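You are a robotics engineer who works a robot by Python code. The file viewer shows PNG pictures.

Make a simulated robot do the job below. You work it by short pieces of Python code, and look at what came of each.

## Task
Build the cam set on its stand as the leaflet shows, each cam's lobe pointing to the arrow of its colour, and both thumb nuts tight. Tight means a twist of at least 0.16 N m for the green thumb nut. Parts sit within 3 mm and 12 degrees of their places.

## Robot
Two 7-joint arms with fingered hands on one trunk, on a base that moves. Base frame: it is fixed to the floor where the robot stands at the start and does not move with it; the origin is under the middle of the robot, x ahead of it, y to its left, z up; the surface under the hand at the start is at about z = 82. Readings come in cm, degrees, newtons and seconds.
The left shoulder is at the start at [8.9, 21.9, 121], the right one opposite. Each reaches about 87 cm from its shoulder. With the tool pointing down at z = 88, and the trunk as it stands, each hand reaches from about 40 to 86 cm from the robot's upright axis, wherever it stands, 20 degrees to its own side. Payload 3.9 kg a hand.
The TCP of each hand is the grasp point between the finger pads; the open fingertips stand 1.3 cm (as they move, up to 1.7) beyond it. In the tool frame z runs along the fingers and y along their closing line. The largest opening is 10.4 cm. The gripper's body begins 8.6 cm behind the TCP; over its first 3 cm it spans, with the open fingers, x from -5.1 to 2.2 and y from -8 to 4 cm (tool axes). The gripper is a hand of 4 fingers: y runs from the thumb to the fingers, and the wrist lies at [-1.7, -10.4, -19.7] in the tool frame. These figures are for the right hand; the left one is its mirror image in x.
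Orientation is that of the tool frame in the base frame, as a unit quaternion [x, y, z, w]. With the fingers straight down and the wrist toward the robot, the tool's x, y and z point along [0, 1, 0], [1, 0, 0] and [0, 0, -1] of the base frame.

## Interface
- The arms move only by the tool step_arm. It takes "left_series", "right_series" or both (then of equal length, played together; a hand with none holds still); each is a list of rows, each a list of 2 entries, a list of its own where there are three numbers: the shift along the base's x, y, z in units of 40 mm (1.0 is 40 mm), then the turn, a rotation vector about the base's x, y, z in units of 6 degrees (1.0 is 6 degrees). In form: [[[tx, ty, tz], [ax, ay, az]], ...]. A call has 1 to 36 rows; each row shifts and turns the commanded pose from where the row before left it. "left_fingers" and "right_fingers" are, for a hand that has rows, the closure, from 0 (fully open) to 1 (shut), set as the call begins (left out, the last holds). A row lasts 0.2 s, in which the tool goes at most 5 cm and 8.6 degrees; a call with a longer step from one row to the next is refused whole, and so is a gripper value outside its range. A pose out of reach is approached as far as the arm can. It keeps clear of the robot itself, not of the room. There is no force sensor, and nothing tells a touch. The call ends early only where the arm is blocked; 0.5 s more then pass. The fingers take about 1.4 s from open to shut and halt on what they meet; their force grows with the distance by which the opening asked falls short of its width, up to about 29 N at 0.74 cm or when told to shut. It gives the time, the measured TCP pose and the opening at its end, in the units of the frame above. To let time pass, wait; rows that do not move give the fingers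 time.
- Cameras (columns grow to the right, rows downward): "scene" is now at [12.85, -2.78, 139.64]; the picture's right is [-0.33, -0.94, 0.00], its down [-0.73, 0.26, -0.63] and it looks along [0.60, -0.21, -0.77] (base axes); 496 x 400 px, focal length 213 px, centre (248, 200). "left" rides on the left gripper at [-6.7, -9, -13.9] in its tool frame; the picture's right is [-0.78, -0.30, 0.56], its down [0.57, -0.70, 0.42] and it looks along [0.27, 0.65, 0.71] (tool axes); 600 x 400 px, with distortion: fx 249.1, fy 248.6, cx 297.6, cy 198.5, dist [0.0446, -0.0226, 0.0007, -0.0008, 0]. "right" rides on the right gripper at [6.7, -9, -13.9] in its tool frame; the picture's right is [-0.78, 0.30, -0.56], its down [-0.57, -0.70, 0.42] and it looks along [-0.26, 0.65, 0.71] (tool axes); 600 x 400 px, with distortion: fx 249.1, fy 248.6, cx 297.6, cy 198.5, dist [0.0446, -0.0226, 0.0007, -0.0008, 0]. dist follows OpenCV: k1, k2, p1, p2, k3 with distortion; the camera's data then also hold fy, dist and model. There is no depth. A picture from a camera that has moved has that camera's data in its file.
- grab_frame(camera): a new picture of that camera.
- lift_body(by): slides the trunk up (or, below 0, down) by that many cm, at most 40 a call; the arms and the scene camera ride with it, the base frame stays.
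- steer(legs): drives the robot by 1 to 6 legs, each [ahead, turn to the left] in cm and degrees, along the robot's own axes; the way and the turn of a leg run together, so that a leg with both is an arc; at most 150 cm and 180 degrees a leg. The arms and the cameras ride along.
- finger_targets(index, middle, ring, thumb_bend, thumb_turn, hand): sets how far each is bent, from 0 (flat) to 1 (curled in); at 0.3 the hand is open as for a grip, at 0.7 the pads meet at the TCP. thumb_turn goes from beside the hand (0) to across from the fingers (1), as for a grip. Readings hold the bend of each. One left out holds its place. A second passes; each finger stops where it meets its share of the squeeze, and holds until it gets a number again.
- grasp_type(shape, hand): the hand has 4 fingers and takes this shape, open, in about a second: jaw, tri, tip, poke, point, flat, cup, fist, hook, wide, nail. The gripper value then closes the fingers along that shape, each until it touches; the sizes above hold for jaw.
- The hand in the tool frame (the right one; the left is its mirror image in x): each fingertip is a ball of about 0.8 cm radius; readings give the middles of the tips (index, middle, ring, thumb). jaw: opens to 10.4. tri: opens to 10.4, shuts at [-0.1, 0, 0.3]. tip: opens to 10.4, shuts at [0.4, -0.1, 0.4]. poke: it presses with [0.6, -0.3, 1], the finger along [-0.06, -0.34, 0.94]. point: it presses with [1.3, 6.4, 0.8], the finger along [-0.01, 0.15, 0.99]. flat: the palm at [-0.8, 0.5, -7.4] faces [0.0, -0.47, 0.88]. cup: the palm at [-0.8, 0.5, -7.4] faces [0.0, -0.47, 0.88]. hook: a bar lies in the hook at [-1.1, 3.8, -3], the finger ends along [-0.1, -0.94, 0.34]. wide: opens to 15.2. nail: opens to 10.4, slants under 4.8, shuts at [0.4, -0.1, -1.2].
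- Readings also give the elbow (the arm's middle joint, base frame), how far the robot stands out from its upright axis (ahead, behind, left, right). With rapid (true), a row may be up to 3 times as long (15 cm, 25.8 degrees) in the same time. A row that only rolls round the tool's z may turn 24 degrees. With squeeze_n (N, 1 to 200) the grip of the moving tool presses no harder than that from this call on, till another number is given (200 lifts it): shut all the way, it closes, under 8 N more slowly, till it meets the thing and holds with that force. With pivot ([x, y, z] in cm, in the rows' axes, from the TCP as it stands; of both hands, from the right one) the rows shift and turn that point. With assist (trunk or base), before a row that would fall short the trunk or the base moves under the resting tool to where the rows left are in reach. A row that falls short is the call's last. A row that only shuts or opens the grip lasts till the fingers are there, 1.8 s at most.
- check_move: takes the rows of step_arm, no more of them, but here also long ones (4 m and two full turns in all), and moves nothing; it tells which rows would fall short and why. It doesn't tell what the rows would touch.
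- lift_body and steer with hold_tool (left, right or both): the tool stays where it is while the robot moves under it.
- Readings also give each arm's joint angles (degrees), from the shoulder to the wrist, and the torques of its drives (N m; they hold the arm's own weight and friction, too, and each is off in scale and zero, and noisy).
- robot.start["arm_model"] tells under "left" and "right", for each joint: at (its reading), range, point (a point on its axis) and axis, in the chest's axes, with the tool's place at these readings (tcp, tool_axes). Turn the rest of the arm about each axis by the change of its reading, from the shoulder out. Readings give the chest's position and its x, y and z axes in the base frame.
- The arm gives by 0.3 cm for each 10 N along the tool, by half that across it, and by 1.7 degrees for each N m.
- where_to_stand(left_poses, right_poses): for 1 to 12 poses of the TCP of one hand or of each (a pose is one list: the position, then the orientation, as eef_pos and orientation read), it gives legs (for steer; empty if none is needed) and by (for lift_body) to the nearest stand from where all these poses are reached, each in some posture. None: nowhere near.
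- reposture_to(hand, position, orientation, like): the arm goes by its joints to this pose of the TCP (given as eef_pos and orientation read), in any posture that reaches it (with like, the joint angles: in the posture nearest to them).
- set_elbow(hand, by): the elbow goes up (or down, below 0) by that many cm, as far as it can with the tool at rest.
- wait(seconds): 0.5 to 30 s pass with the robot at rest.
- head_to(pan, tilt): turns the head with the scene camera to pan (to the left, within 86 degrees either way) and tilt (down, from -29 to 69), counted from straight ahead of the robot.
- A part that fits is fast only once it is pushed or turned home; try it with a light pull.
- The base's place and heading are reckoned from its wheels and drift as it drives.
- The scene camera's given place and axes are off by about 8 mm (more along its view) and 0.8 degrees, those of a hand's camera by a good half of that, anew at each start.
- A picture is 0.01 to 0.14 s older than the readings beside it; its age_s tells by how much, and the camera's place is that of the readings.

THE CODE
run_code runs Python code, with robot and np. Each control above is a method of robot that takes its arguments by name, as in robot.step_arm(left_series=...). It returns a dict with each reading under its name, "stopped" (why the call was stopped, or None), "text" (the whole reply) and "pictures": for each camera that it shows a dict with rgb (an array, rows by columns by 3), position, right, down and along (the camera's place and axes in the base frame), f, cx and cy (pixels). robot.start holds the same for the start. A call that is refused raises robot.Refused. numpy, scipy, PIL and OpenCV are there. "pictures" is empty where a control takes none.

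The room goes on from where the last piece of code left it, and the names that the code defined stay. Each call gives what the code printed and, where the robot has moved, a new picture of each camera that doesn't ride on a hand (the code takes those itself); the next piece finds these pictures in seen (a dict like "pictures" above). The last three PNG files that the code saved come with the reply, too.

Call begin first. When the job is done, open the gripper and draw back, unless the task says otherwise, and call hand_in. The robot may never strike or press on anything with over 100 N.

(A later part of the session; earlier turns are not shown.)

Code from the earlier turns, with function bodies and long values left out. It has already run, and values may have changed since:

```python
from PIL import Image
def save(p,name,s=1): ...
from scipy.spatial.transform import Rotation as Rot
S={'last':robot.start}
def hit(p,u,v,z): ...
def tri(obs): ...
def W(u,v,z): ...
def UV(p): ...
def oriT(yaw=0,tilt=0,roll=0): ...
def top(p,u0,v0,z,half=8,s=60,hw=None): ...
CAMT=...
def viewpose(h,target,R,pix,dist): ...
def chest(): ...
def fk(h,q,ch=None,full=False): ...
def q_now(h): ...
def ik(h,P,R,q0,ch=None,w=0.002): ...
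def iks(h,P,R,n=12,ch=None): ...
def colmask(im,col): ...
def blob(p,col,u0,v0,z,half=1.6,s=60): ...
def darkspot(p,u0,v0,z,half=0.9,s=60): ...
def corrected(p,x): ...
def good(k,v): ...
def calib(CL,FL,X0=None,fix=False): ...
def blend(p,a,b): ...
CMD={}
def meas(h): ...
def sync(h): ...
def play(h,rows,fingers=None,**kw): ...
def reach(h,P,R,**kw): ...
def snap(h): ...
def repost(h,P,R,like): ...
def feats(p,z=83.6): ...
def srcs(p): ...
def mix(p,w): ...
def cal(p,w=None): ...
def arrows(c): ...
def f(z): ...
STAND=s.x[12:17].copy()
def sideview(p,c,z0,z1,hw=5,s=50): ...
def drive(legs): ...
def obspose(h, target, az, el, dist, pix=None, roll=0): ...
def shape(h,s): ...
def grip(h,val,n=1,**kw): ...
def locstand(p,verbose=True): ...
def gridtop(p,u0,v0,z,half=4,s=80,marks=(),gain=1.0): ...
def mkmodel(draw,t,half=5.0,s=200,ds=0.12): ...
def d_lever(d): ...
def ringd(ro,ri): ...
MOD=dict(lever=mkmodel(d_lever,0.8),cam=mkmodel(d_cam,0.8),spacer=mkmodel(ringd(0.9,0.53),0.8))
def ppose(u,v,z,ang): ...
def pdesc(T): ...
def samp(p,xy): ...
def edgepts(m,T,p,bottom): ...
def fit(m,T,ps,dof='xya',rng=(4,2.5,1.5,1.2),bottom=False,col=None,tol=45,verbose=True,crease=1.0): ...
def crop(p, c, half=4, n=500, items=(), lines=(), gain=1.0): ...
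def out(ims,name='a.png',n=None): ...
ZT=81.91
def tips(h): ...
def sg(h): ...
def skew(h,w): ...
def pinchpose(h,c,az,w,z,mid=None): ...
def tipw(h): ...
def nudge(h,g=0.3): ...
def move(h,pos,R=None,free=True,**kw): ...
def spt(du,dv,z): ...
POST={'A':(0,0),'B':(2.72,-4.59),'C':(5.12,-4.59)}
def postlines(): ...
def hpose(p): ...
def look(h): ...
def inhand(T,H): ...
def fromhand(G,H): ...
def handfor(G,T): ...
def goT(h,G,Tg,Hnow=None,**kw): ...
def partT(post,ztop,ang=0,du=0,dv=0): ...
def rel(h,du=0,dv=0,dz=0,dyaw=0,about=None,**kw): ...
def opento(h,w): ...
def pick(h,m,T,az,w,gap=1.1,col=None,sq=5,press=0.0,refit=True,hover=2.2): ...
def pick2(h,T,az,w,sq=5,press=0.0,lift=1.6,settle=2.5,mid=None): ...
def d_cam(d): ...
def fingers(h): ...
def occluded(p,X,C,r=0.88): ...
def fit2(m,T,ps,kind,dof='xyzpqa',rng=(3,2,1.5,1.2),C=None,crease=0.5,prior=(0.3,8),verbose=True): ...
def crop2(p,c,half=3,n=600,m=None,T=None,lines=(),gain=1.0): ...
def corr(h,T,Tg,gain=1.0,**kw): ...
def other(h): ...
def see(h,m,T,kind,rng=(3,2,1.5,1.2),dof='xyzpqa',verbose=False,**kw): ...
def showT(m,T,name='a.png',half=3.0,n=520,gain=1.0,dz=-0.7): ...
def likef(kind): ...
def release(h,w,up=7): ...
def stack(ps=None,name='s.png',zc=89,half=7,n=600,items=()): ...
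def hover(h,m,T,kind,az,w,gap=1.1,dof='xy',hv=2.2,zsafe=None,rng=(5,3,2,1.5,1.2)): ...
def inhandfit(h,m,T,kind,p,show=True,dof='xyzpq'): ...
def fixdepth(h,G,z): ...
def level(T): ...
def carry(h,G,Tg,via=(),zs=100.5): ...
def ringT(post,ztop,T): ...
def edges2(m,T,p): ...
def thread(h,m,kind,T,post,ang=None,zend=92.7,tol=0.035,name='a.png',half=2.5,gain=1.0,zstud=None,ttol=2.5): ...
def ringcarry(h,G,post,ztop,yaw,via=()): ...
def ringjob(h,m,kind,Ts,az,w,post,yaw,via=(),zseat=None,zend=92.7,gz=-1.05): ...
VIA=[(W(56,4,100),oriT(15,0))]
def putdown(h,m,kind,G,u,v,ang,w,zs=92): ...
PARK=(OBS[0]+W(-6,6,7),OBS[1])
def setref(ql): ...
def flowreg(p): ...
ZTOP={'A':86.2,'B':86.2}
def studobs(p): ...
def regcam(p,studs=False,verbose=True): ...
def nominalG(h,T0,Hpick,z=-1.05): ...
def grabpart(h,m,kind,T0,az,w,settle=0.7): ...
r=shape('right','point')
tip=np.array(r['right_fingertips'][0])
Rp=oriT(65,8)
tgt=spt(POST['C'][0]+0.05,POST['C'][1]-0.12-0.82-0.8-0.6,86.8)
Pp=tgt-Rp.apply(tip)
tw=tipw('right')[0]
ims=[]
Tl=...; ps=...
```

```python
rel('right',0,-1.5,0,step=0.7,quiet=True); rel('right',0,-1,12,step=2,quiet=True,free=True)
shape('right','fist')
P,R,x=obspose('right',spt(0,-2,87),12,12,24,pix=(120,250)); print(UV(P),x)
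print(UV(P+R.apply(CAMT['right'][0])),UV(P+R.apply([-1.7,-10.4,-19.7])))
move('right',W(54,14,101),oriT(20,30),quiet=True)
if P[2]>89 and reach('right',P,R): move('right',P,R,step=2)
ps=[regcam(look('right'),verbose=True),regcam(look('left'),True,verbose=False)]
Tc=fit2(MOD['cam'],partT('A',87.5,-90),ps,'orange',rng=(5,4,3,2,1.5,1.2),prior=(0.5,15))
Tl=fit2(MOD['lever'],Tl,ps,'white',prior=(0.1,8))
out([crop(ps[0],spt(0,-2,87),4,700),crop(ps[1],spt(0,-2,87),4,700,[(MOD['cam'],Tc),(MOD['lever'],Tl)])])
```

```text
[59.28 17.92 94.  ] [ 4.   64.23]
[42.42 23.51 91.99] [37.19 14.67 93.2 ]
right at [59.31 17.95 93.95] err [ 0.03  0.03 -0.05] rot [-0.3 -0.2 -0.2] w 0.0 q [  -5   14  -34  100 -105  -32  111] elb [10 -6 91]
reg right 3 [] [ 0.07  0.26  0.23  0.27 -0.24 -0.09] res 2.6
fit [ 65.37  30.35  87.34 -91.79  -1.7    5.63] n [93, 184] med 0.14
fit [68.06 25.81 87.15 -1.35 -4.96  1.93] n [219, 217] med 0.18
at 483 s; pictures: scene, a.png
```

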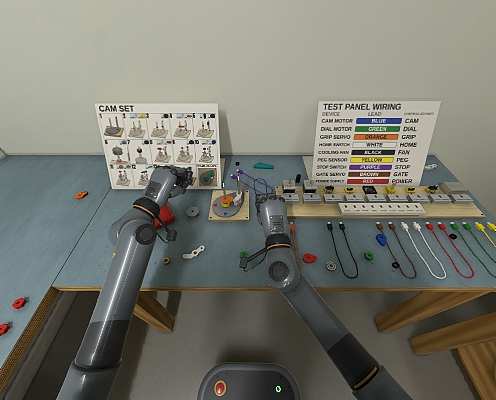

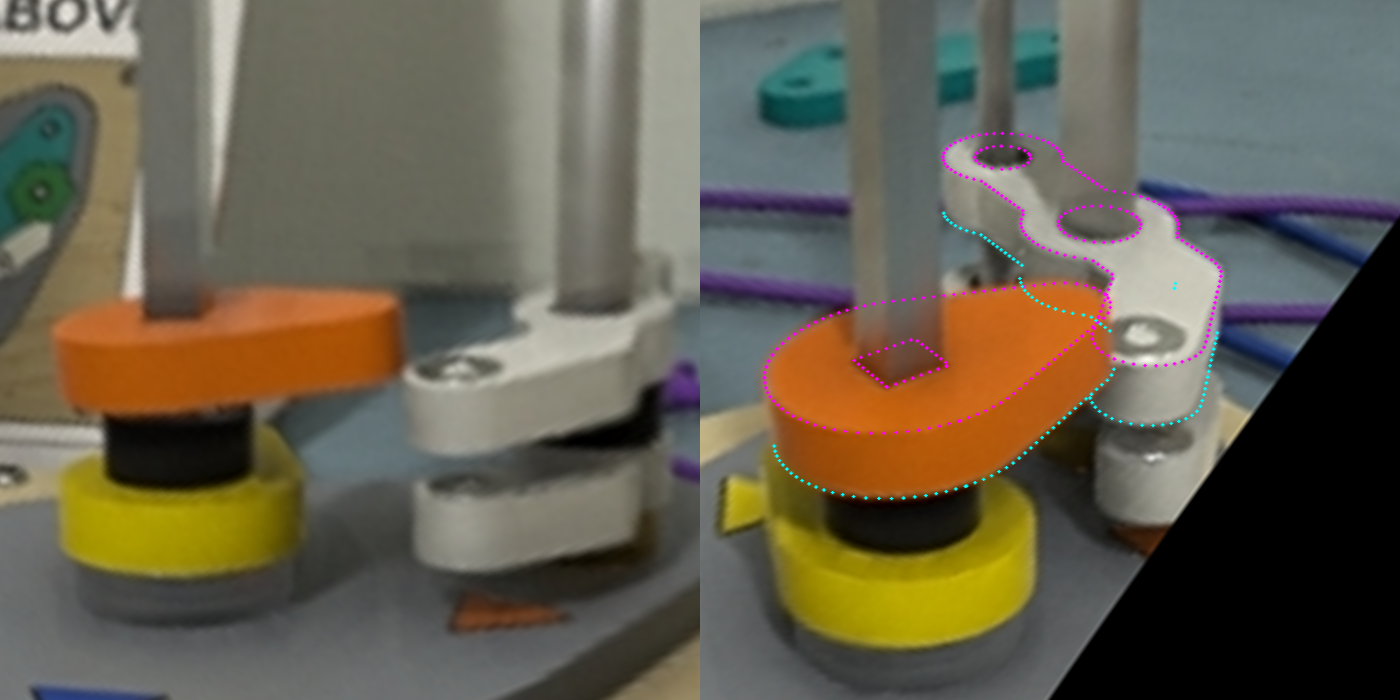

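```python
FRONT=(P,R)
move('right',W(54,14,102),oriT(20,30),quiet=True)
move('right',W(60,14,101),oriT(40,0),quiet=True)
r=shape('right','point'); tip=np.array(r['right_fingertips'][0])
tgt=W(70.58,23.9,86.75); Pp=tgt-Rp.apply(tip)
assert reach('right',Pp+W(0,-1.3,12),Rp); move('right',Pp+W(0,-1.3,12),Rp)
assert reach('right',Pp+W(0,1,0),Rp); move('right',Pp+W(0,-1.3,3),Rp,step=1.5,quiet=True); move('right',Pp+W(0,-0.4,0),Rp,step=0.7); move('right',Pp,Rp,step=0.3,free=False)
ims=[];ims2=[]
for i in range(5):
    rel('right',0,0.17,0,step=0.09,quiet=True)
    ps=[regcam(look('right'),verbose=False),regcam(look('left'),True,verbose=False)]
    print(UV(tipw('right')[0]),tips('right')[0],end=' ')
    a=fit2(MOD['cam'],Tc,ps[1:],'orange',dof='zpq',rng=(6,4,3,2,1.5),prior=(0.5,8))
    ims.append(crop(ps[1],spt(1.5,-2.5,87),4,320)); ims2.append(crop(ps[0],spt(3,-4.6,87),4,320))
    if a[0][2]<87.12: break
Image.fromarray(np.vstack([np.hstack(ims),np.hstack(ims2)])).save('a.png')
```

```text
right at [68.93 16.11 97.65] err [-0.03  0.1   0.03] rot [ 0.1 -0.1  0. ] w 0.0 q [ 48  31 -27  87  70 -73 -26] elb [ 34 -11 106]
right at [69.04 16.9  85.64] err [ 0.08 -0.01  0.02] rot [-0.  -0.  -0.2] w 0.0 q [ 41  26 -32  78  67 -62 -34] elb [ 32  -9 102]
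right at [68.95 17.29 85.6 ] err [-0.01 -0.02 -0.02] rot [ 0.1 -0.1 -0.1] w 0.0 q [ 41  25 -32  78  67 -62 -34] elb [ 32  -9 102]
[70.38 23.69 86.47] [1.35 6.29 0.01] fit [ 65.37  30.35  87.35 -91.78  -1.64   5.79] n [186] med 0.13
[70.4  23.89 86.5 ] [1.35 6.29 0.01] fit [ 65.37  30.35  87.35 -91.78  -1.65   5.8 ] n [187] med 0.14
[70.36 24.08 86.48] [1.35 6.29 0.01] fit [ 65.37  30.35  87.35 -91.78  -1.66   5.85] n [185] med 0.12
[70.38 24.23 86.42] [1.35 6.29 0.01] fit [ 65.37  30.35  87.35 -91.78  -1.6    5.79] n [186] med 0.12
[70.33 24.37 86.42] [1.35 6.29 0.01] fit [ 65.37  30.35  87.35 -91.78  -1.62   5.83] n [184] med 0.13
at 498 s; pictures: scene, a.png
```

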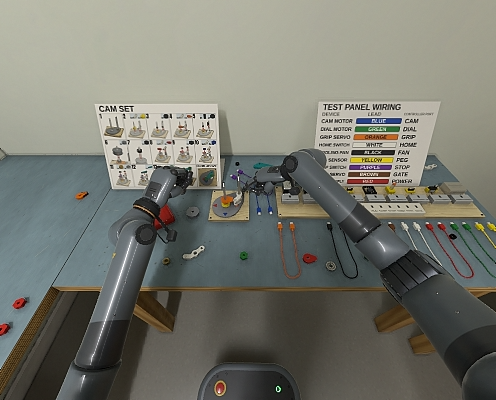

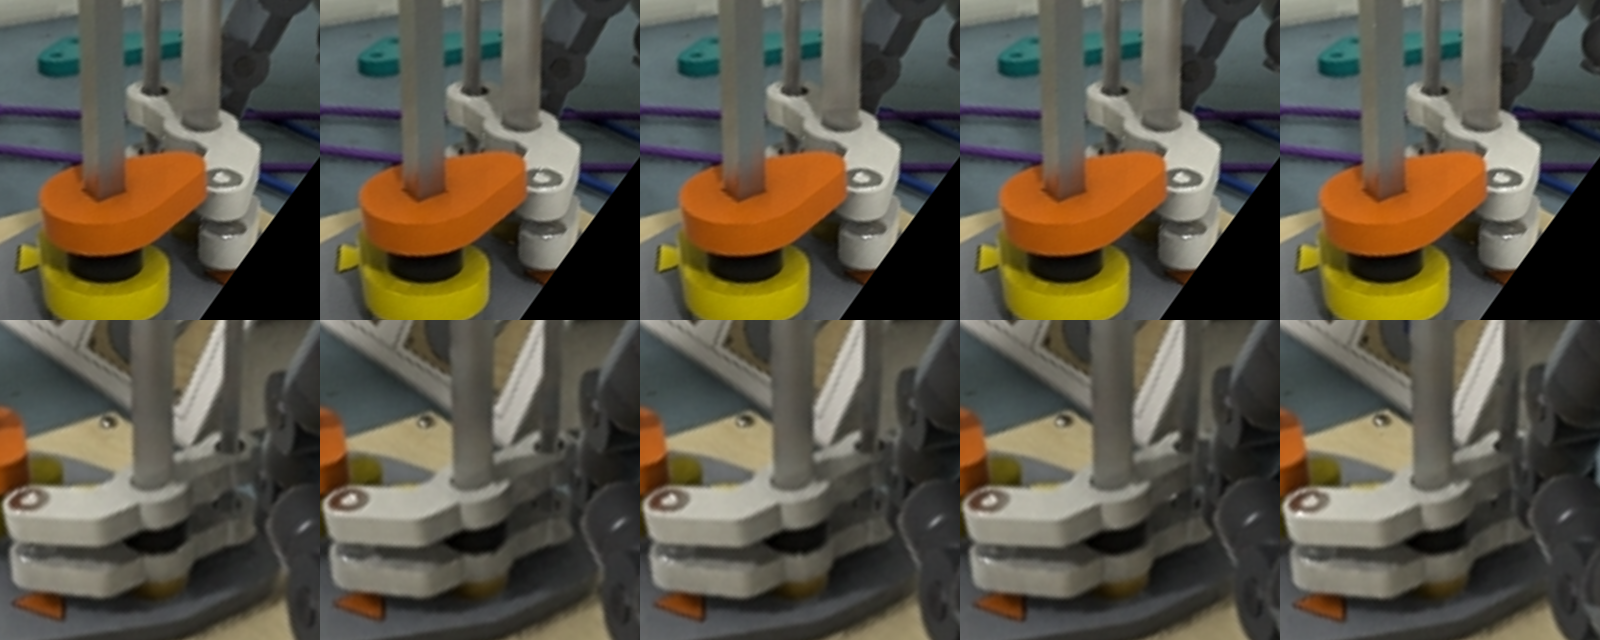

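```python
rel('right',0.15,-0.15,0.1,step=0.1,quiet=True); rel('right',0,0,0.35,step=0.2,quiet=True)
ims=[];ims2=[]
for i in range(4):
    rel('right',0,0.17,0,step=0.09,quiet=True)
    ps=[regcam(look('right'),verbose=False),regcam(look('left'),True,verbose=False)]
    tw=tipw('right')[0]; print(UV(tw),tips('right')[0],S['last']['right_bend'],end=' ')
    a=fit2(MOD['cam'],Tc,ps[1:],'orange',dof='zpq',rng=(6,4,3,2,1.5),prior=(0.5,8))
    ims.append(crop(ps[1],spt(1.5,-2.5,87),3.2,400)); ims2.append(crop(ps[0],spt(4.5,-4.9,87),2.5,400,(),[tw[None]],gain=1.4))
    if a[0][2]<87.12: break
Image.fromarray(np.vstack([np.hstack(ims),np.hstack(ims2)])).save('a.png')
```

```text
[70.53 24.37 86.84] [1.35 6.29 0.01] [0.29, 1.0, 1.0, 1.0, 0.87] fit [ 65.37  30.35  87.05 -91.66   0.76   0.16] n [186] med 0.19
at 501 s; pictures: scene, a.png
```

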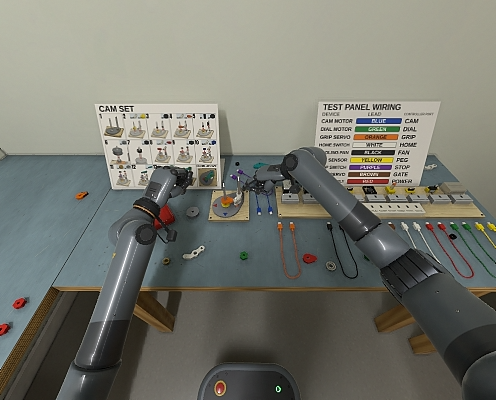

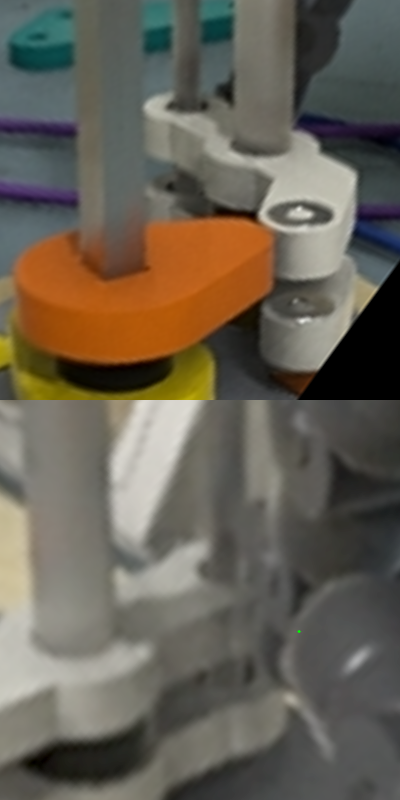

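```python
rel('right',0,-1.5,0,step=0.5,quiet=True); rel('right',0,-1,12,step=2,quiet=True,free=True)
move('right',W(62,12,102),oriT(25,5),quiet=True)
stack(items=[(MOD['cam'],partT('A',87.0,-90)),(MOD['lever'],partT('B',87.0))],n=500)
fit2(MOD['cam'],partT('A',87.0,-90),S['ps'],'orange',dof='zpqa');fit2(MOD['lever'],partT('B',87.0),S['ps'],'white',dof='zpqa');
shape('right','nail'); grip('right',0.7)
R=oriT(0,15);P=viewpose('right',W(82,6,82),R,(200,200),31); print(UV(P))
pa=look('right')
if reach('right',P,R): move('right',P,R)
pb=look('right'); save(pb,'right.png',2)
Image.fromarray(top(pb,82,10,81.9,13,30,hw=20)).save('a.png')
```

```text
fit [ 65.37  30.39  87.03 -93.89   0.95   1.05] n [161, 180] med 0.26
fit [68.12 25.82 87.08 -0.84  0.41  0.49] n [248, 247] med 0.18
[72.56 -1.79 92.99]
right at [72.67 -1.67 92.9 ] err [ 0.12  0.11 -0.08] rot [0.2 0.3 0.1] w 3.17 q [ 27  35 -24  97  16 -61  36] elb [ 26 -15 100]
at 510 s; pictures: scene, s.png, right.png, a.png
```

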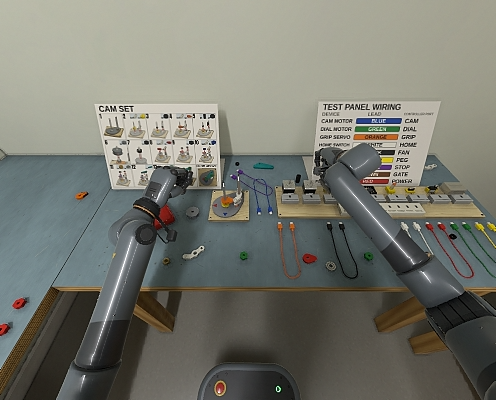

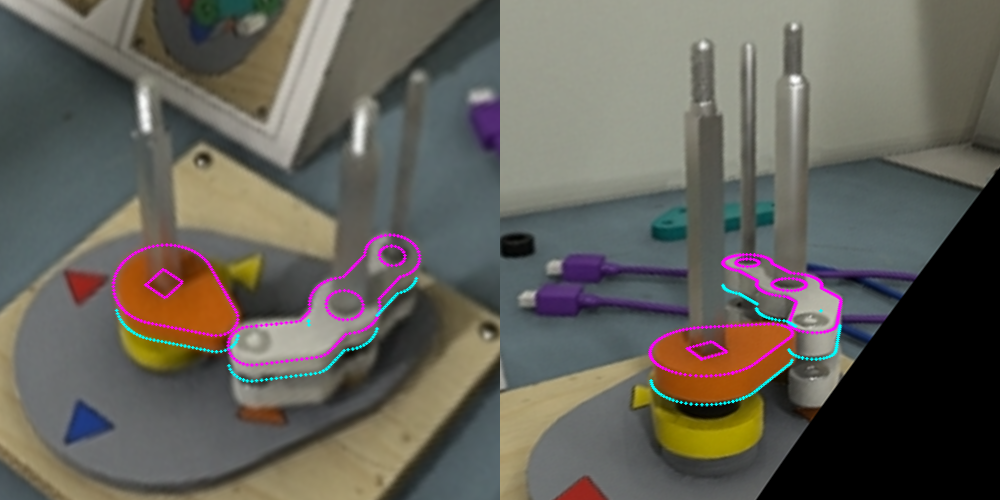

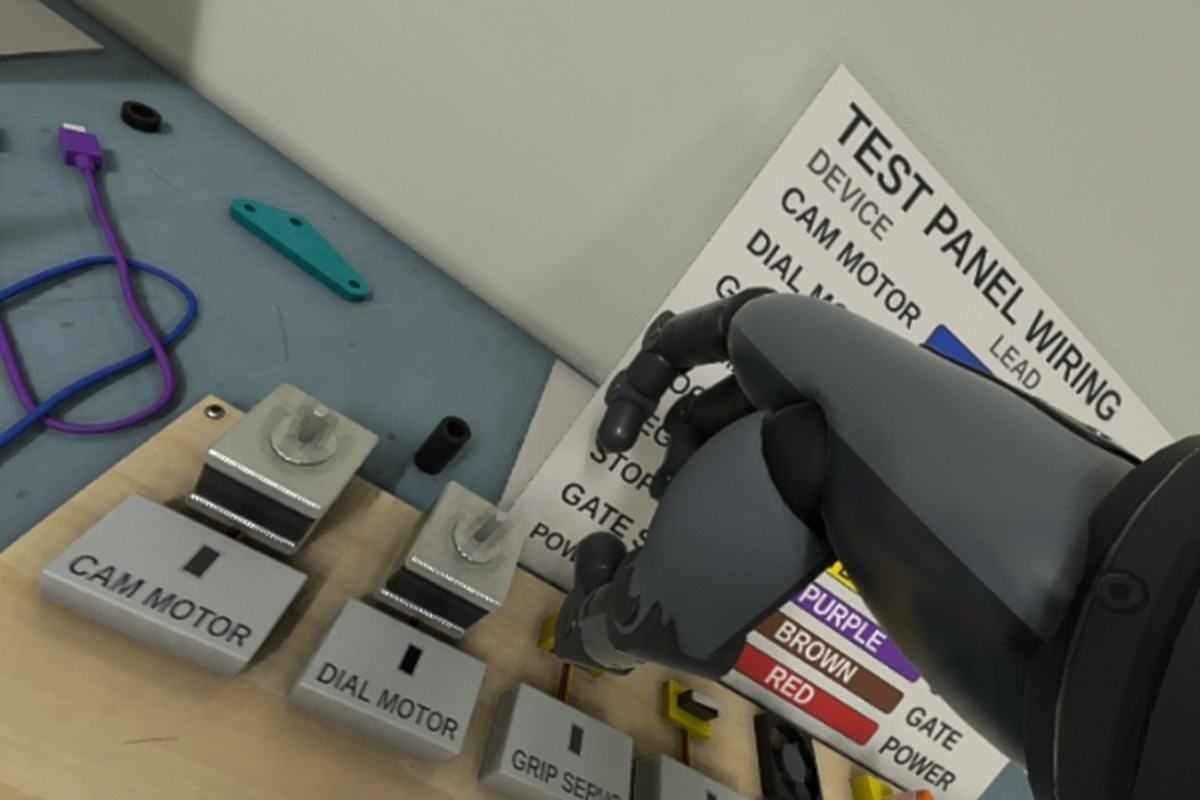

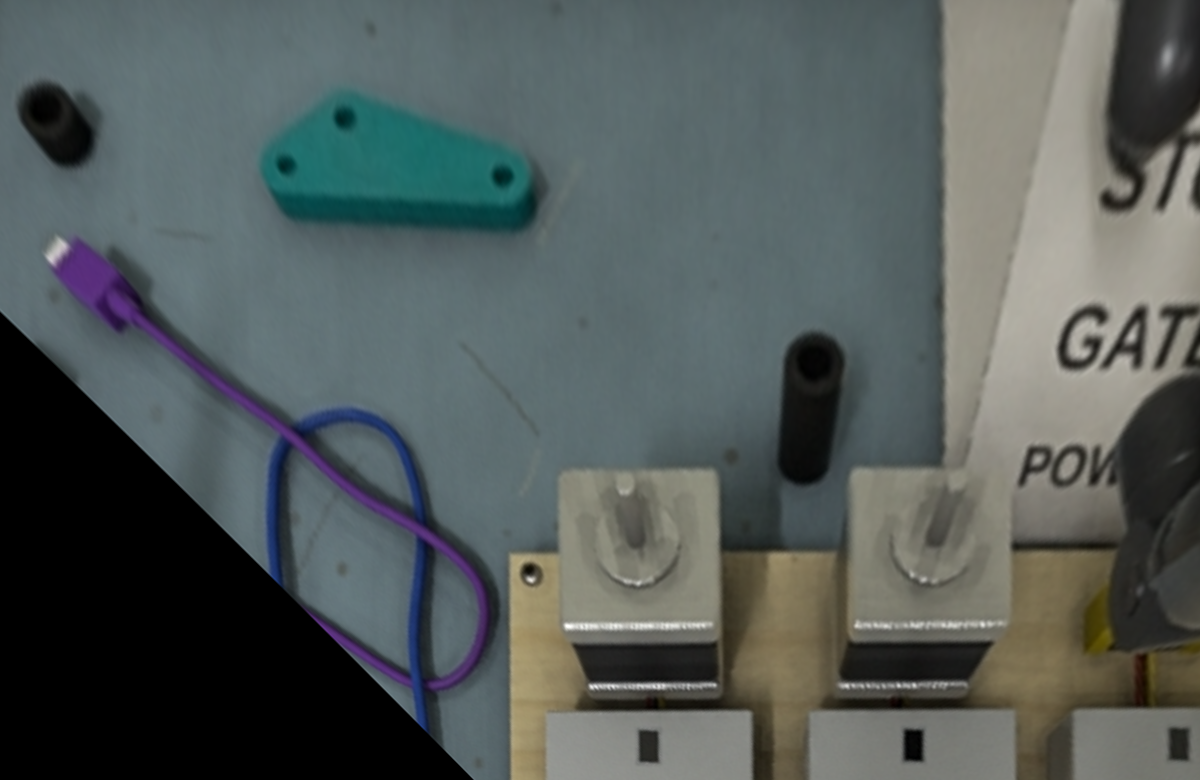

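```python
move('right',W(66,2,101),oriT(10,15),quiet=True)
R=oriT(35,15);P=viewpose('right',W(82,6,82),R,(200,200),36); print(UV(P))
if P[2]>97 and reach('right',P,R): move('right',P,R)
pc=look('right'); save(pc,'right.png',2)
print('wall',UV(hit(pb,200,120,ZT)),UV(hit(pb,100,47,ZT)),UV(hit(pb,275,178,ZT)))
print('leaflet foot',UV(hit(pb,52,24,ZT)),'card foot',UV(hit(pb,278,180,ZT)),UV(hit(pb,250,252,ZT)))
```

```text
[75.96 -7.94 96.55]
wall [96.94 13.8  81.91] [96.88 29.19 81.91] [96.16 -0.92 81.91]
leaflet foot [94.54 33.6  81.91] card foot [96.21 -1.55 81.91] [79.68 -1.63 81.91]
at 512 s; pictures: scene, right.png
```

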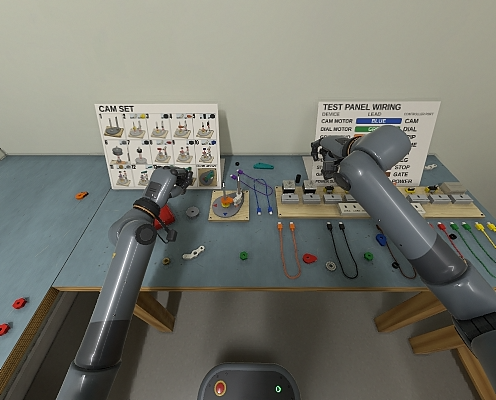

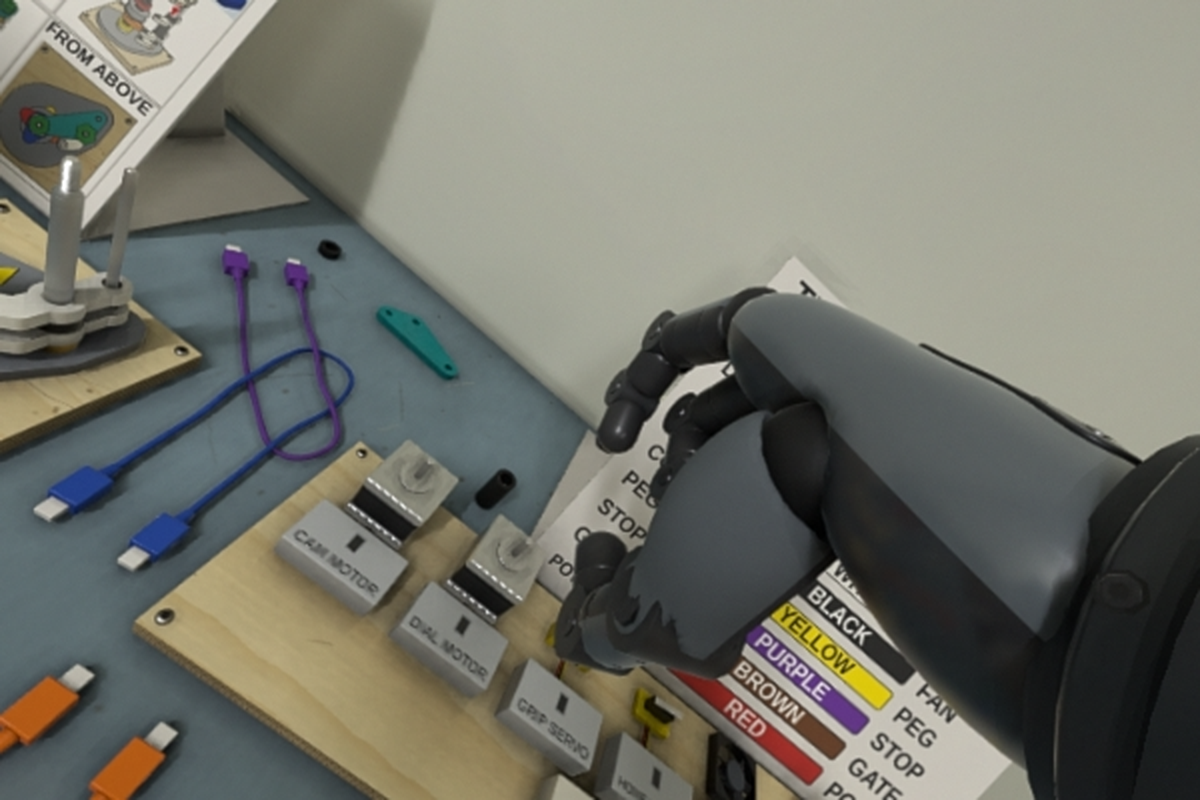

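```python
for n,a,b in [('motor1 shaft',(320,411),(428,466)),('motor2 shaft',(501,516),(527,540)),('m1 back left',(286,383),(409,439)),('m1 back right',(378,436),(459,479)),('m2 back left',(453,481),(499,514)),('card TL',(841,64),(794,257)),('long top',(455,430),(507,477)),('bridge A',(355,283),(449,369)),('b4',(141,111),(330,246))]:
    X,e=tri([(pb,a[0]/2,a[1]/2),(pc,b[0]/2,b[1]/2)]); print(n,UV(X),e)
def poselist(P,R): return [*map(float,P),*map(float,R.as_quat())]
far=[poselist(*pinchpose('right',W(91,27.5,82),50,1.8,81.5)),poselist(*pinchpose('right',W(89,18,82),0,3,81.5))]
r=robot.where_to_stand(right_poses=far,left_poses=[poselist(W(79.8,3.2,85),oriT(-30,0))]); print(r['text'])
```

```text
motor1 shaft [72.27  7.8  89.61] [0.16, 0.16]
motor2 shaft [73.01  0.4  89.03] [0.04, 0.04]
m1 back left [74.82  9.87 87.2 ] [0.03, 0.03]
m1 back right [73.71  5.92 88.55] [0.01, 0.01]
m2 back left [76.72  2.02 85.  ] [0.03, 0.03]
card TL [ 91.15  -1.4  108.52] [0.11, 0.11]
long top [75.51  3.67 89.31] [0.09, 0.09]
bridge A [85.72 12.27 84.6 ] [0.04, 0.04]
b4 [89.94 27.44 82.92] [0.03, 0.03]
legs: [[30.0, 0.0]]
by: 0.0
at 512 s; pictures: scene
```

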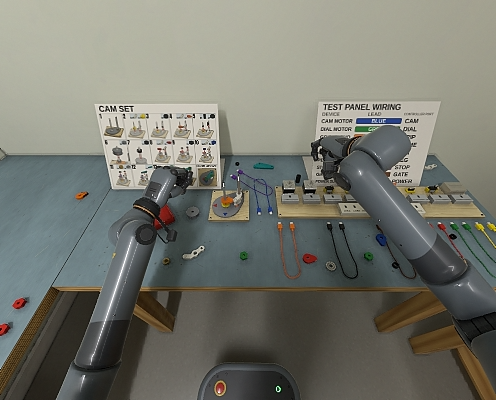

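```python
def chestat(u,v,z=119.7,hd=-22): return W(u,v,z),Rot.from_euler('z',hd,degrees=True).as_matrix()
def canreach(h,P,R,ch):
    best=9
    for q0 in ([55,15,-35,50,50,-70,0],[40,40,-20,60,60,-60,0]):
        q,e=ik(h,P,R,np.array(q0,float),ch); 
        if e<best: best,qb=e,q
        if e<0.05: break
    return round(best,1),int(qb[3])
jobs={'b4 R45':('right',*pinchpose('right',W(91,27.5,82),50,1.8,81.5)),'b4 R20':('right',*pinchpose('right',W(91,27.5,82),35,1.8,81.5)),
 'bridge R':('right',*pinchpose('right',W(89,18,82),0,3,81.5)),'long L':('left',W(79.8,3.2,84.7),oriT(-30,0)),'long Lt':('left',W(79.8,3.2,84.7),oriT(-30,15))}
for st in [(12,22,112),(16,22,112),(16,22,106),(19,22,110),(14,34,110)]:
    print(st,{k:canreach(h,P,R,chestat(*st)) for k,(h,P,R) in jobs.items()})
```

```text
(12, 22, 112) {'b4 R45': (np.float64(2.1), 20), 'b4 R20': (np.float64(1.3), 20), 'bridge R': (np.float64(0.0), 45), 'long L': (np.float64(0.0), 46), 'long Lt': (np.float64(0.0), 62)}
(16, 22, 112) {'b4 R45': (np.float64(0.0), 37), 'b4 R20': (np.float64(0.0), 42), 'bridge R': (np.float64(0.0), 62), 'long L': (np.float64(0.0), 62), 'long Lt': (np.float64(0.0), 74)}
(16, 22, 106) {'b4 R45': (np.float64(0.0), 45), 'b4 R20': (np.float64(0.0), 49), 'bridge R': (np.float64(0.0), 67), 'long L': (np.float64(0.0), 66), 'long Lt': (np.float64(0.0), 78)}
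(19, 22, 110) {'b4 R45': (np.float64(0.0), 57), 'b4 R20': (np.float64(0.0), 59), 'bridge R': (np.float64(0.0), 74), 'long L': (np.float64(0.0), 72), 'long Lt': (np.float64(0.0), 82)}
(14, 34, 110) {'b4 R45': (np.float64(0.0), 47), 'b4 R20': (np.float64(0.0), 53), 'bridge R': (np.float64(0.0), 67), 'long L': (np.float64(2.4), 20), 'long Lt': (np.float64(0.0), 31)}
at 512 s; pictures: none, as the robot has not moved
```

```python
def ringjob(h,m,kind,Ts,az,w,post,yaw,via=(),zseat=None,zend=92.9,tol=0.045):
    G=grabpart(h,m,kind,Ts,az,w)
    T=ringcarry(h,G,post,94.95+m['t']+0.9,yaw,via)
    T=see(h,m,T,kind,dof='xyzpq',rng=(5,4,3,2,1.5,1.2))
    T,ok=thread(h,m,kind,T,post,gain=1.4 if kind=='black' else 1,zend=zend,tol=tol)
    if ok: finish(h,m,kind,post,w,zseat)
    return T,ok
def finish(h,m,kind,post,w,zseat,ang=0):
    release(h,w); stack(items=[(m,partT(post,zseat,ang))],n=450)
    print('seat',end=' '); fit2(m,partT(post,zseat,ang),S['ps'],kind,dof='z'); ZTOP[post]=zseat
move('right',W(56,-4,101),oriT(5,0),quiet=True)
Ts=hover('right',MOD['spacer'],ppose(44.45,-19.9,ZT+0.7,0),'black',0,1.8)
```

```text
right at [ 44.3  -20.39  83.69] err [-0.09 -0.02 -0.06] rot [-0.   0.   0.1] w 2.84 q [-26  33   8 128  21 -67  24] elb [  0 -16  98]
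fit [ 44.43 -20.03  82.61   0.     0.     0.  ] n [129] med 0.16
at 520 s; pictures: scene, a.png
```

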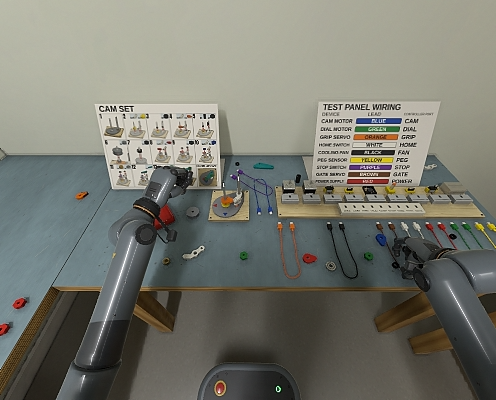

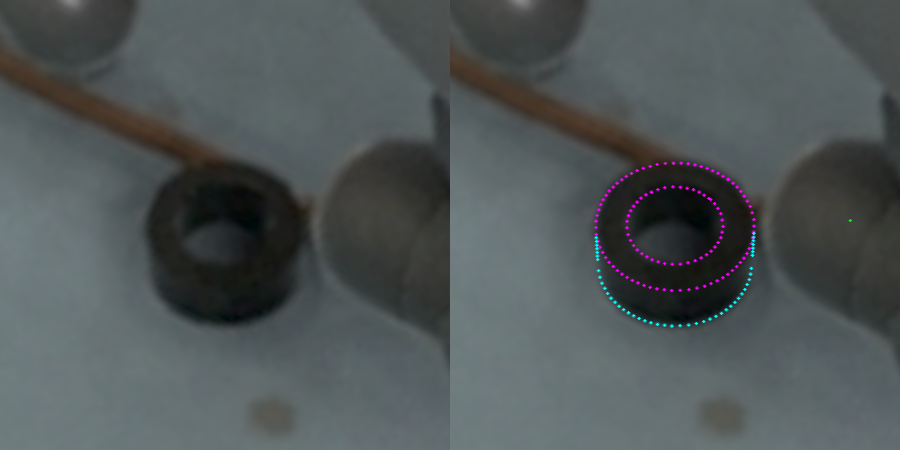

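```python
ZTOP['A']=87.0
T,ok=ringjob('right',MOD['spacer'],'black',Ts,0,1.8,'A',45,VIA,87.72,zend=92.7)
```

```text
right at [ 44.37 -20.46  81.58] err [0.   0.04 0.03] rot [-0.1 -0.1  0.3] w 2.85 q [-26  32   6 126  20 -64  24] elb [  0 -15  97]
closed 1.83 (array([ 0.73,  1.39, -1.25]), array([ 0.09, -1.8 , -1.23]))
lifted 1.2
settled 1.19 (array([ 0.83,  1.04, -1.21]), array([ 0.06, -1.66, -1.27]))
right at [66.   30.24 95.45] err [ 0.08 -0.03 -0.05] rot [-0.1  0.2  0.1] w 1.19 q [ 54  17 -44  86  43 -72  15] elb [ 37  -2 105]
fit [65.47 30.32 96.54 60.44  0.04 -1.57] n [88, 50] med 0.15
fit [65.38 30.44 96.03 60.45 -0.18 -0.32] n [84, 28] med 0.09
fit [65.34 30.42 94.32 60.45 -0.   -0.  ] n [92, 49] med 0.16
fit [65.39 30.33 93.54 60.46  1.74 -0.54] n [77, 46] med 0.12
ok True w 1.19
opened 2.63
seat fit [65.37 30.39 87.82  0.35  0.    0.  ] n [98, 109] med 0.26
at 540 s; pictures: scene, a.png, s.png
```

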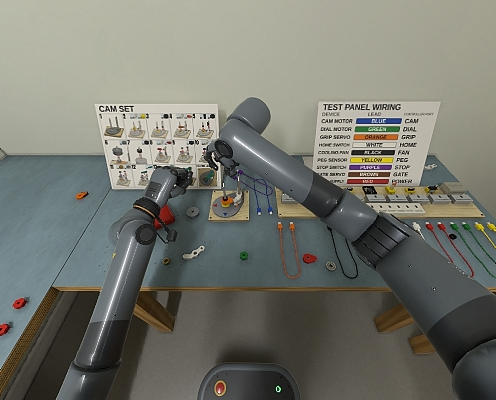

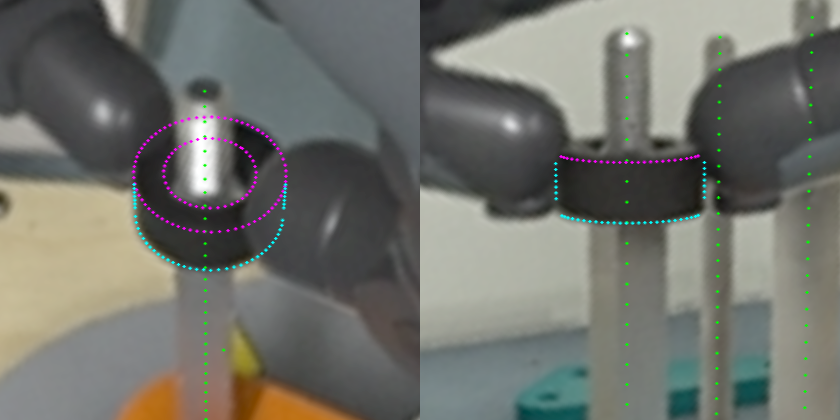

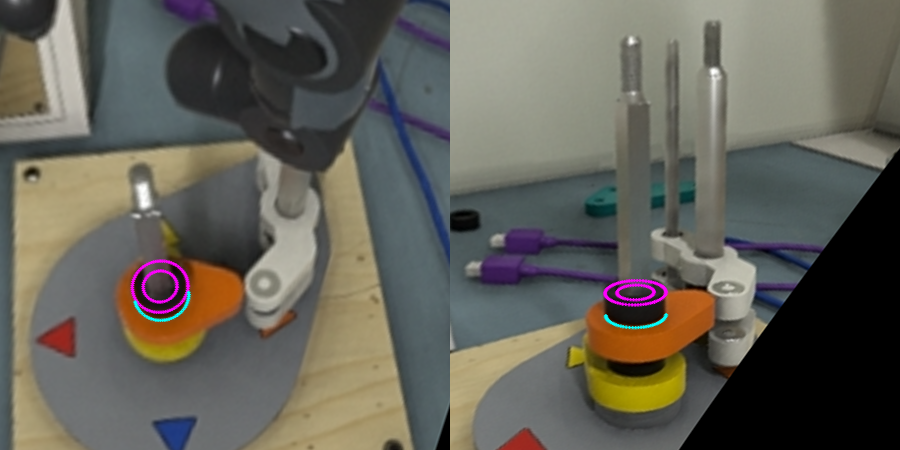

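```python
move('right',W(52,6,106),oriT(25,5))
move('left',*PARK,quiet=True)
if reach('left',W(50,40,108),oriT(-30,8)): move('left',W(50,40,108),oriT(-30,8))
t0=S['last']['time']; drive([[15,0]]); print(S['last']['time']-t0, S['last']['stands out'])
def settle(h):
    for d in ([0,0,0.3],[0,0,-0.3]): move(h,CMD[h][0]+d,None,quiet=True)
pl=look('left');pr=look('right'); locstand(pl);locstand(pr)
save(pl,'left.png',1.5)
```

```text
right at [ 52.05   6.11 105.94] err [ 0.05  0.11 -0.06] rot [-0.1 -0.  -0.2] w 2.62 q [ 22  45 -12 141  46 -94  29] elb [ 23 -20 102]
left at [ 50.04  39.92 108.11] err [ 0.04 -0.08  0.11] rot [ 0.2  0.1 -0. ] w 0.02 q [-32 112  37 143  77 -37  42] elb [ 13  71 131]
drive None [17.93 21.97  0.  ] -22.2
1.8999999999999773 [54.2, 23.5, 56.7, 48.9]
stand [65.19 30.42  0.48] n 2 res 0.001
few arrows 1
at 549 s; pictures: scene, left.png
```

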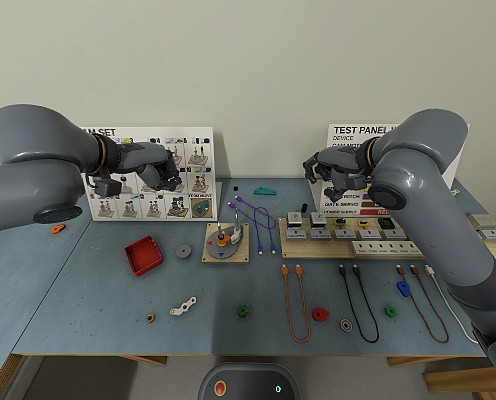

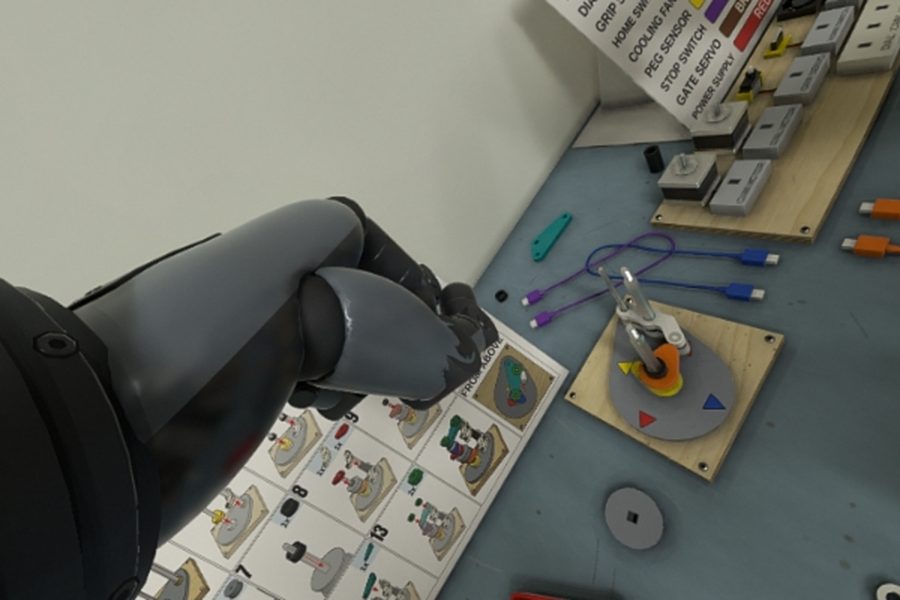

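```python
STAND[[0,1,3]]=[65.19,30.42,0.4]
X,e=tri([(pl,501/1.5,294/1.5),(pb,141/2,111/2)]); print(UV(X),e,UV(hit(pl,501/1.5,295/1.5,ZT+0.35)))
for n,a,b in [('motor1 shaft',(320,411),(682,153)),('motor2 shaft',(501,516),(716,102)),('long top',(455,430),(650,149))]:
    X,e=tri([(pb,a[0]/2,a[1]/2),(pl,b[0]/1.5,b[1]/1.5)]); print(n,UV(X),e)
c=hit(pl,501/1.5,295/1.5,ZT+0.35)
P,R=pinchpose('right',c,50,1.8,ZT-0.36)
move('right',W(80,15,104),R)
print(reach('right',P+[0,0,12],R), reach('right',P,R))
```

```text
[89.82 27.45 82.84] [0.11, 0.11] [90.11 27.45 82.26]
motor1 shaft [72.79  7.92 89.21] [0.01, 0.01]
motor2 shaft [72.86  0.43 89.05] [0.14, 0.14]
long top [79.42  3.18 85.36] [0.06, 0.06]
right at [ 80.07  15.04 103.94] err [ 0.07  0.04 -0.06] rot [ 0.2 -0.  -0.1] w 2.62 q [ 48  34 -30 105  49 -86  18] elb [ 49 -12 106]
True True
at 551 s; pictures: scene
```

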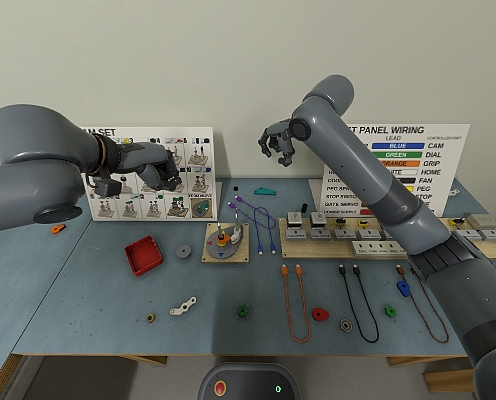

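```python
Ts=hover('right',MOD['spacer'],ppose(90.1,27.45,ZT+0.7,0),'black',52,1.8,zsafe=98,rng=(8,5,3,2,1.5,1.2))
save(look('left'),'left.png',1.5)
```

```text
right at [90.49 27.15 83.76] err [0.06 0.04 0.01] rot [0.1 0.1 0.1] w 2.88 q [ 60   6 -46  45  44 -50   5] elb [ 52   4 107]
fit [90.01 27.56 82.61  0.    0.    0.  ] n [132] med 0.12
at 559 s; pictures: scene, a.png, left.png
```

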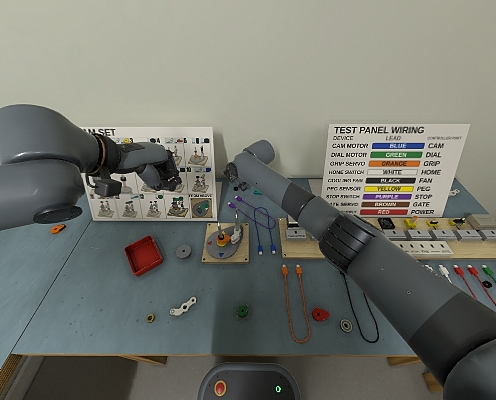

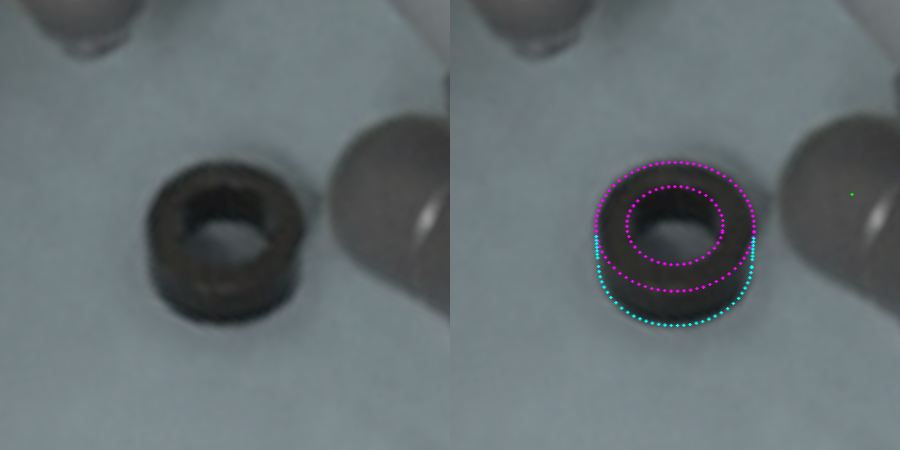

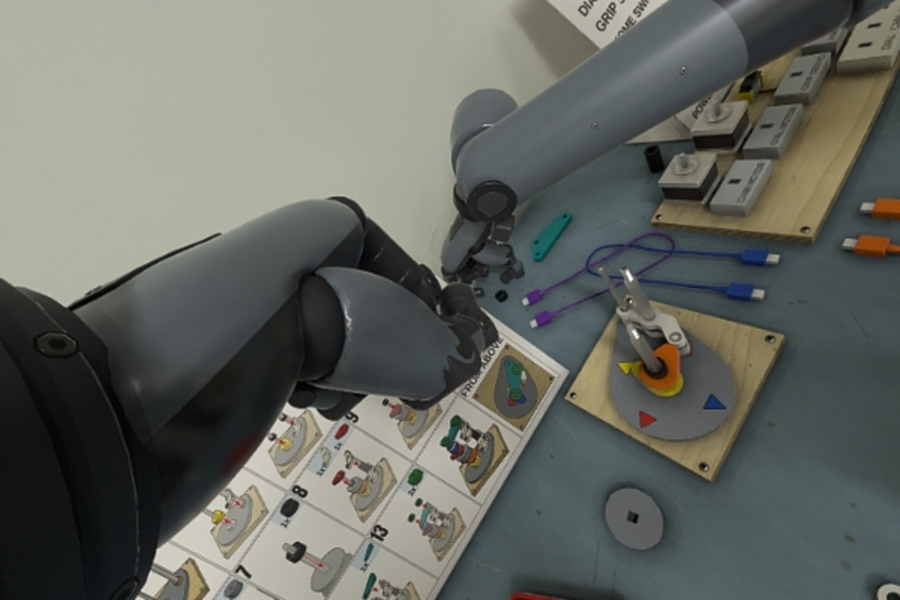

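```python
move('left',W(64,52,108),None,quiet=True)
G=grabpart('right',MOD['spacer'],'black',Ts,52,1.8)
move('right',CMD['right'][0]+[0,0,15],None,step=2,quiet=True)
move('right',W(72,14,99),None,quiet=True); move('right',W(56,16,97),oriT(50,0))
def putdown(h,m,kind,G,u,v,ang,w,zs=92,yaw=None,zp=None):
    if yaw is not None: ang=pdesc((np.zeros(3),oriT(yaw,0)*G[1]))[3]
    Tg=ppose(u,v,ZT+m['t']+1.0,ang)
    P,R=CMD[h]; move(h,[P[0],P[1],max(P[2],zs)],None,step=2,quiet=True)
    Pg,Rg=handfor(G,Tg)
    if not reach(h,[Pg[0],Pg[1],zs],Rg,step=2.5,rstep=5): raise Exception('no reach')
    move(h,[Pg[0],Pg[1],zs],Rg,step=2.5,rstep=5,quiet=True)
    if not reach(h,Pg-[0,0,1],Rg): raise Exception('no reach')
    move(h,Pg,Rg,step=1.5)
    move(h,[Pg[0],Pg[1],zp or ZT-0.36+0.12],Rg,step=0.3,free=False,quiet=True)
    grip(h,1-(w+0.9)/10.3); rel(h,dz=3,step=1,quiet=True)
    p=look(h); p['own']=1
    T=fit2(m,ppose(u,v,ZT+m['t'],ang),[p],kind,'xya' if yaw is None else 'xy',(6,4,3,2,1.5,1.2),C=fingers(h),prior=(1,20))
    out([crop2(p,T[0],4,450,m,T)]); rel(h,dz=7,step=2,quiet=True,free=True)
    return T
Tb4=putdown('right',MOD['spacer'],'black',G,53,29,0,1.8,zs=88,yaw=55)
```

```text
right at [90.46 27.24 81.64] err [0.13 0.02 0.09] rot [0.  0.1 0.2] w 2.88 q [ 61   4 -48  40  46 -46   4] elb [ 52   5 107]
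closed 1.35 (array([ 0.8 ,  1.28, -1.26]), array([ 0.02, -1.7 , -1.35]))
lifted 1.14
settled 1.14 (array([ 0.72,  1.05, -1.22]), array([ 0.  , -1.69, -1.28]))
right at [56.06 16.11 97.15] err [0.06 0.11 0.15] rot [ 0.2 -0.  -0. ] w 1.09 q [  -1   -7  -28  144    8 -112  -18] elb [27  4 92]
right at [53.47 29.01 82.46] err [-0.03 -0.03 -0.1 ] rot [-0.   0.3  0.1] w 1.15 q [  1  15 -56 125   7 -76   5] elb [27 -6 92]
fit [52.94 28.99 82.61 18.36  0.    0.  ] n [133] med 0.13
at 580 s; pictures: scene, a.png
```

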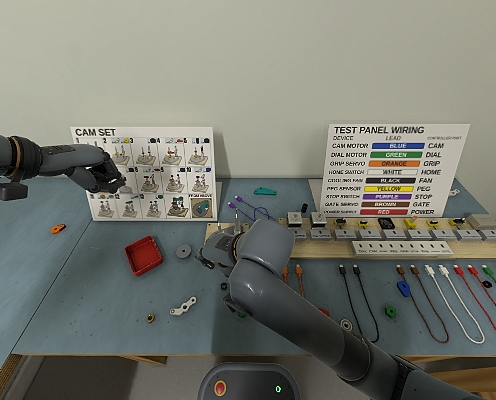

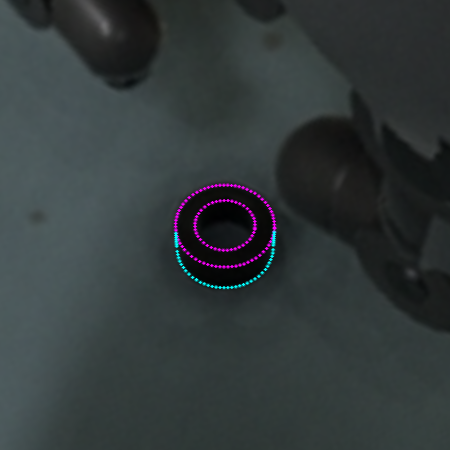

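```python
move('right',W(58,20,98),oriT(45,0),quiet=True)
move('right',W(72,12,99),oriT(20,0),quiet=True)
R=oriT(-5,0);P=viewpose('right',W(88.5,17,82),R,(200,230),24); print(UV(P))
move('right',[P[0],P[1],98],R,quiet=True); move('right',P,R)
pa=look('right')
Image.fromarray(gridtop(pa,88.5,16.5,82.7,5.5,80)).save('a.png')
for u,v,y in [(56,19,-50),(56,19,-20),(55,2,-50),(55,2,-70),(55,2,-30)]:
    print(u,v,y,canreach('right',W(u,v,82),oriT(y,0),chest()))
```

```text
[87.1  11.09 89.96]
right at [87.11 11.18 89.94] err [ 0.01  0.09 -0.02] rot [ 0.   0.  -0.1] w 2.73 q [ 38  11 -25  80   5 -79  39] elb [46 -3 99]
56 19 -50 (np.float64(0.0), 107)
56 19 -20 (np.float64(0.0), 119)
55 2 -50 (np.float64(0.0), 127)
55 2 -70 (np.float64(0.0), 120)
55 2 -30 (np.float64(0.0), 133)
at 586 s; pictures: scene, a.png
```

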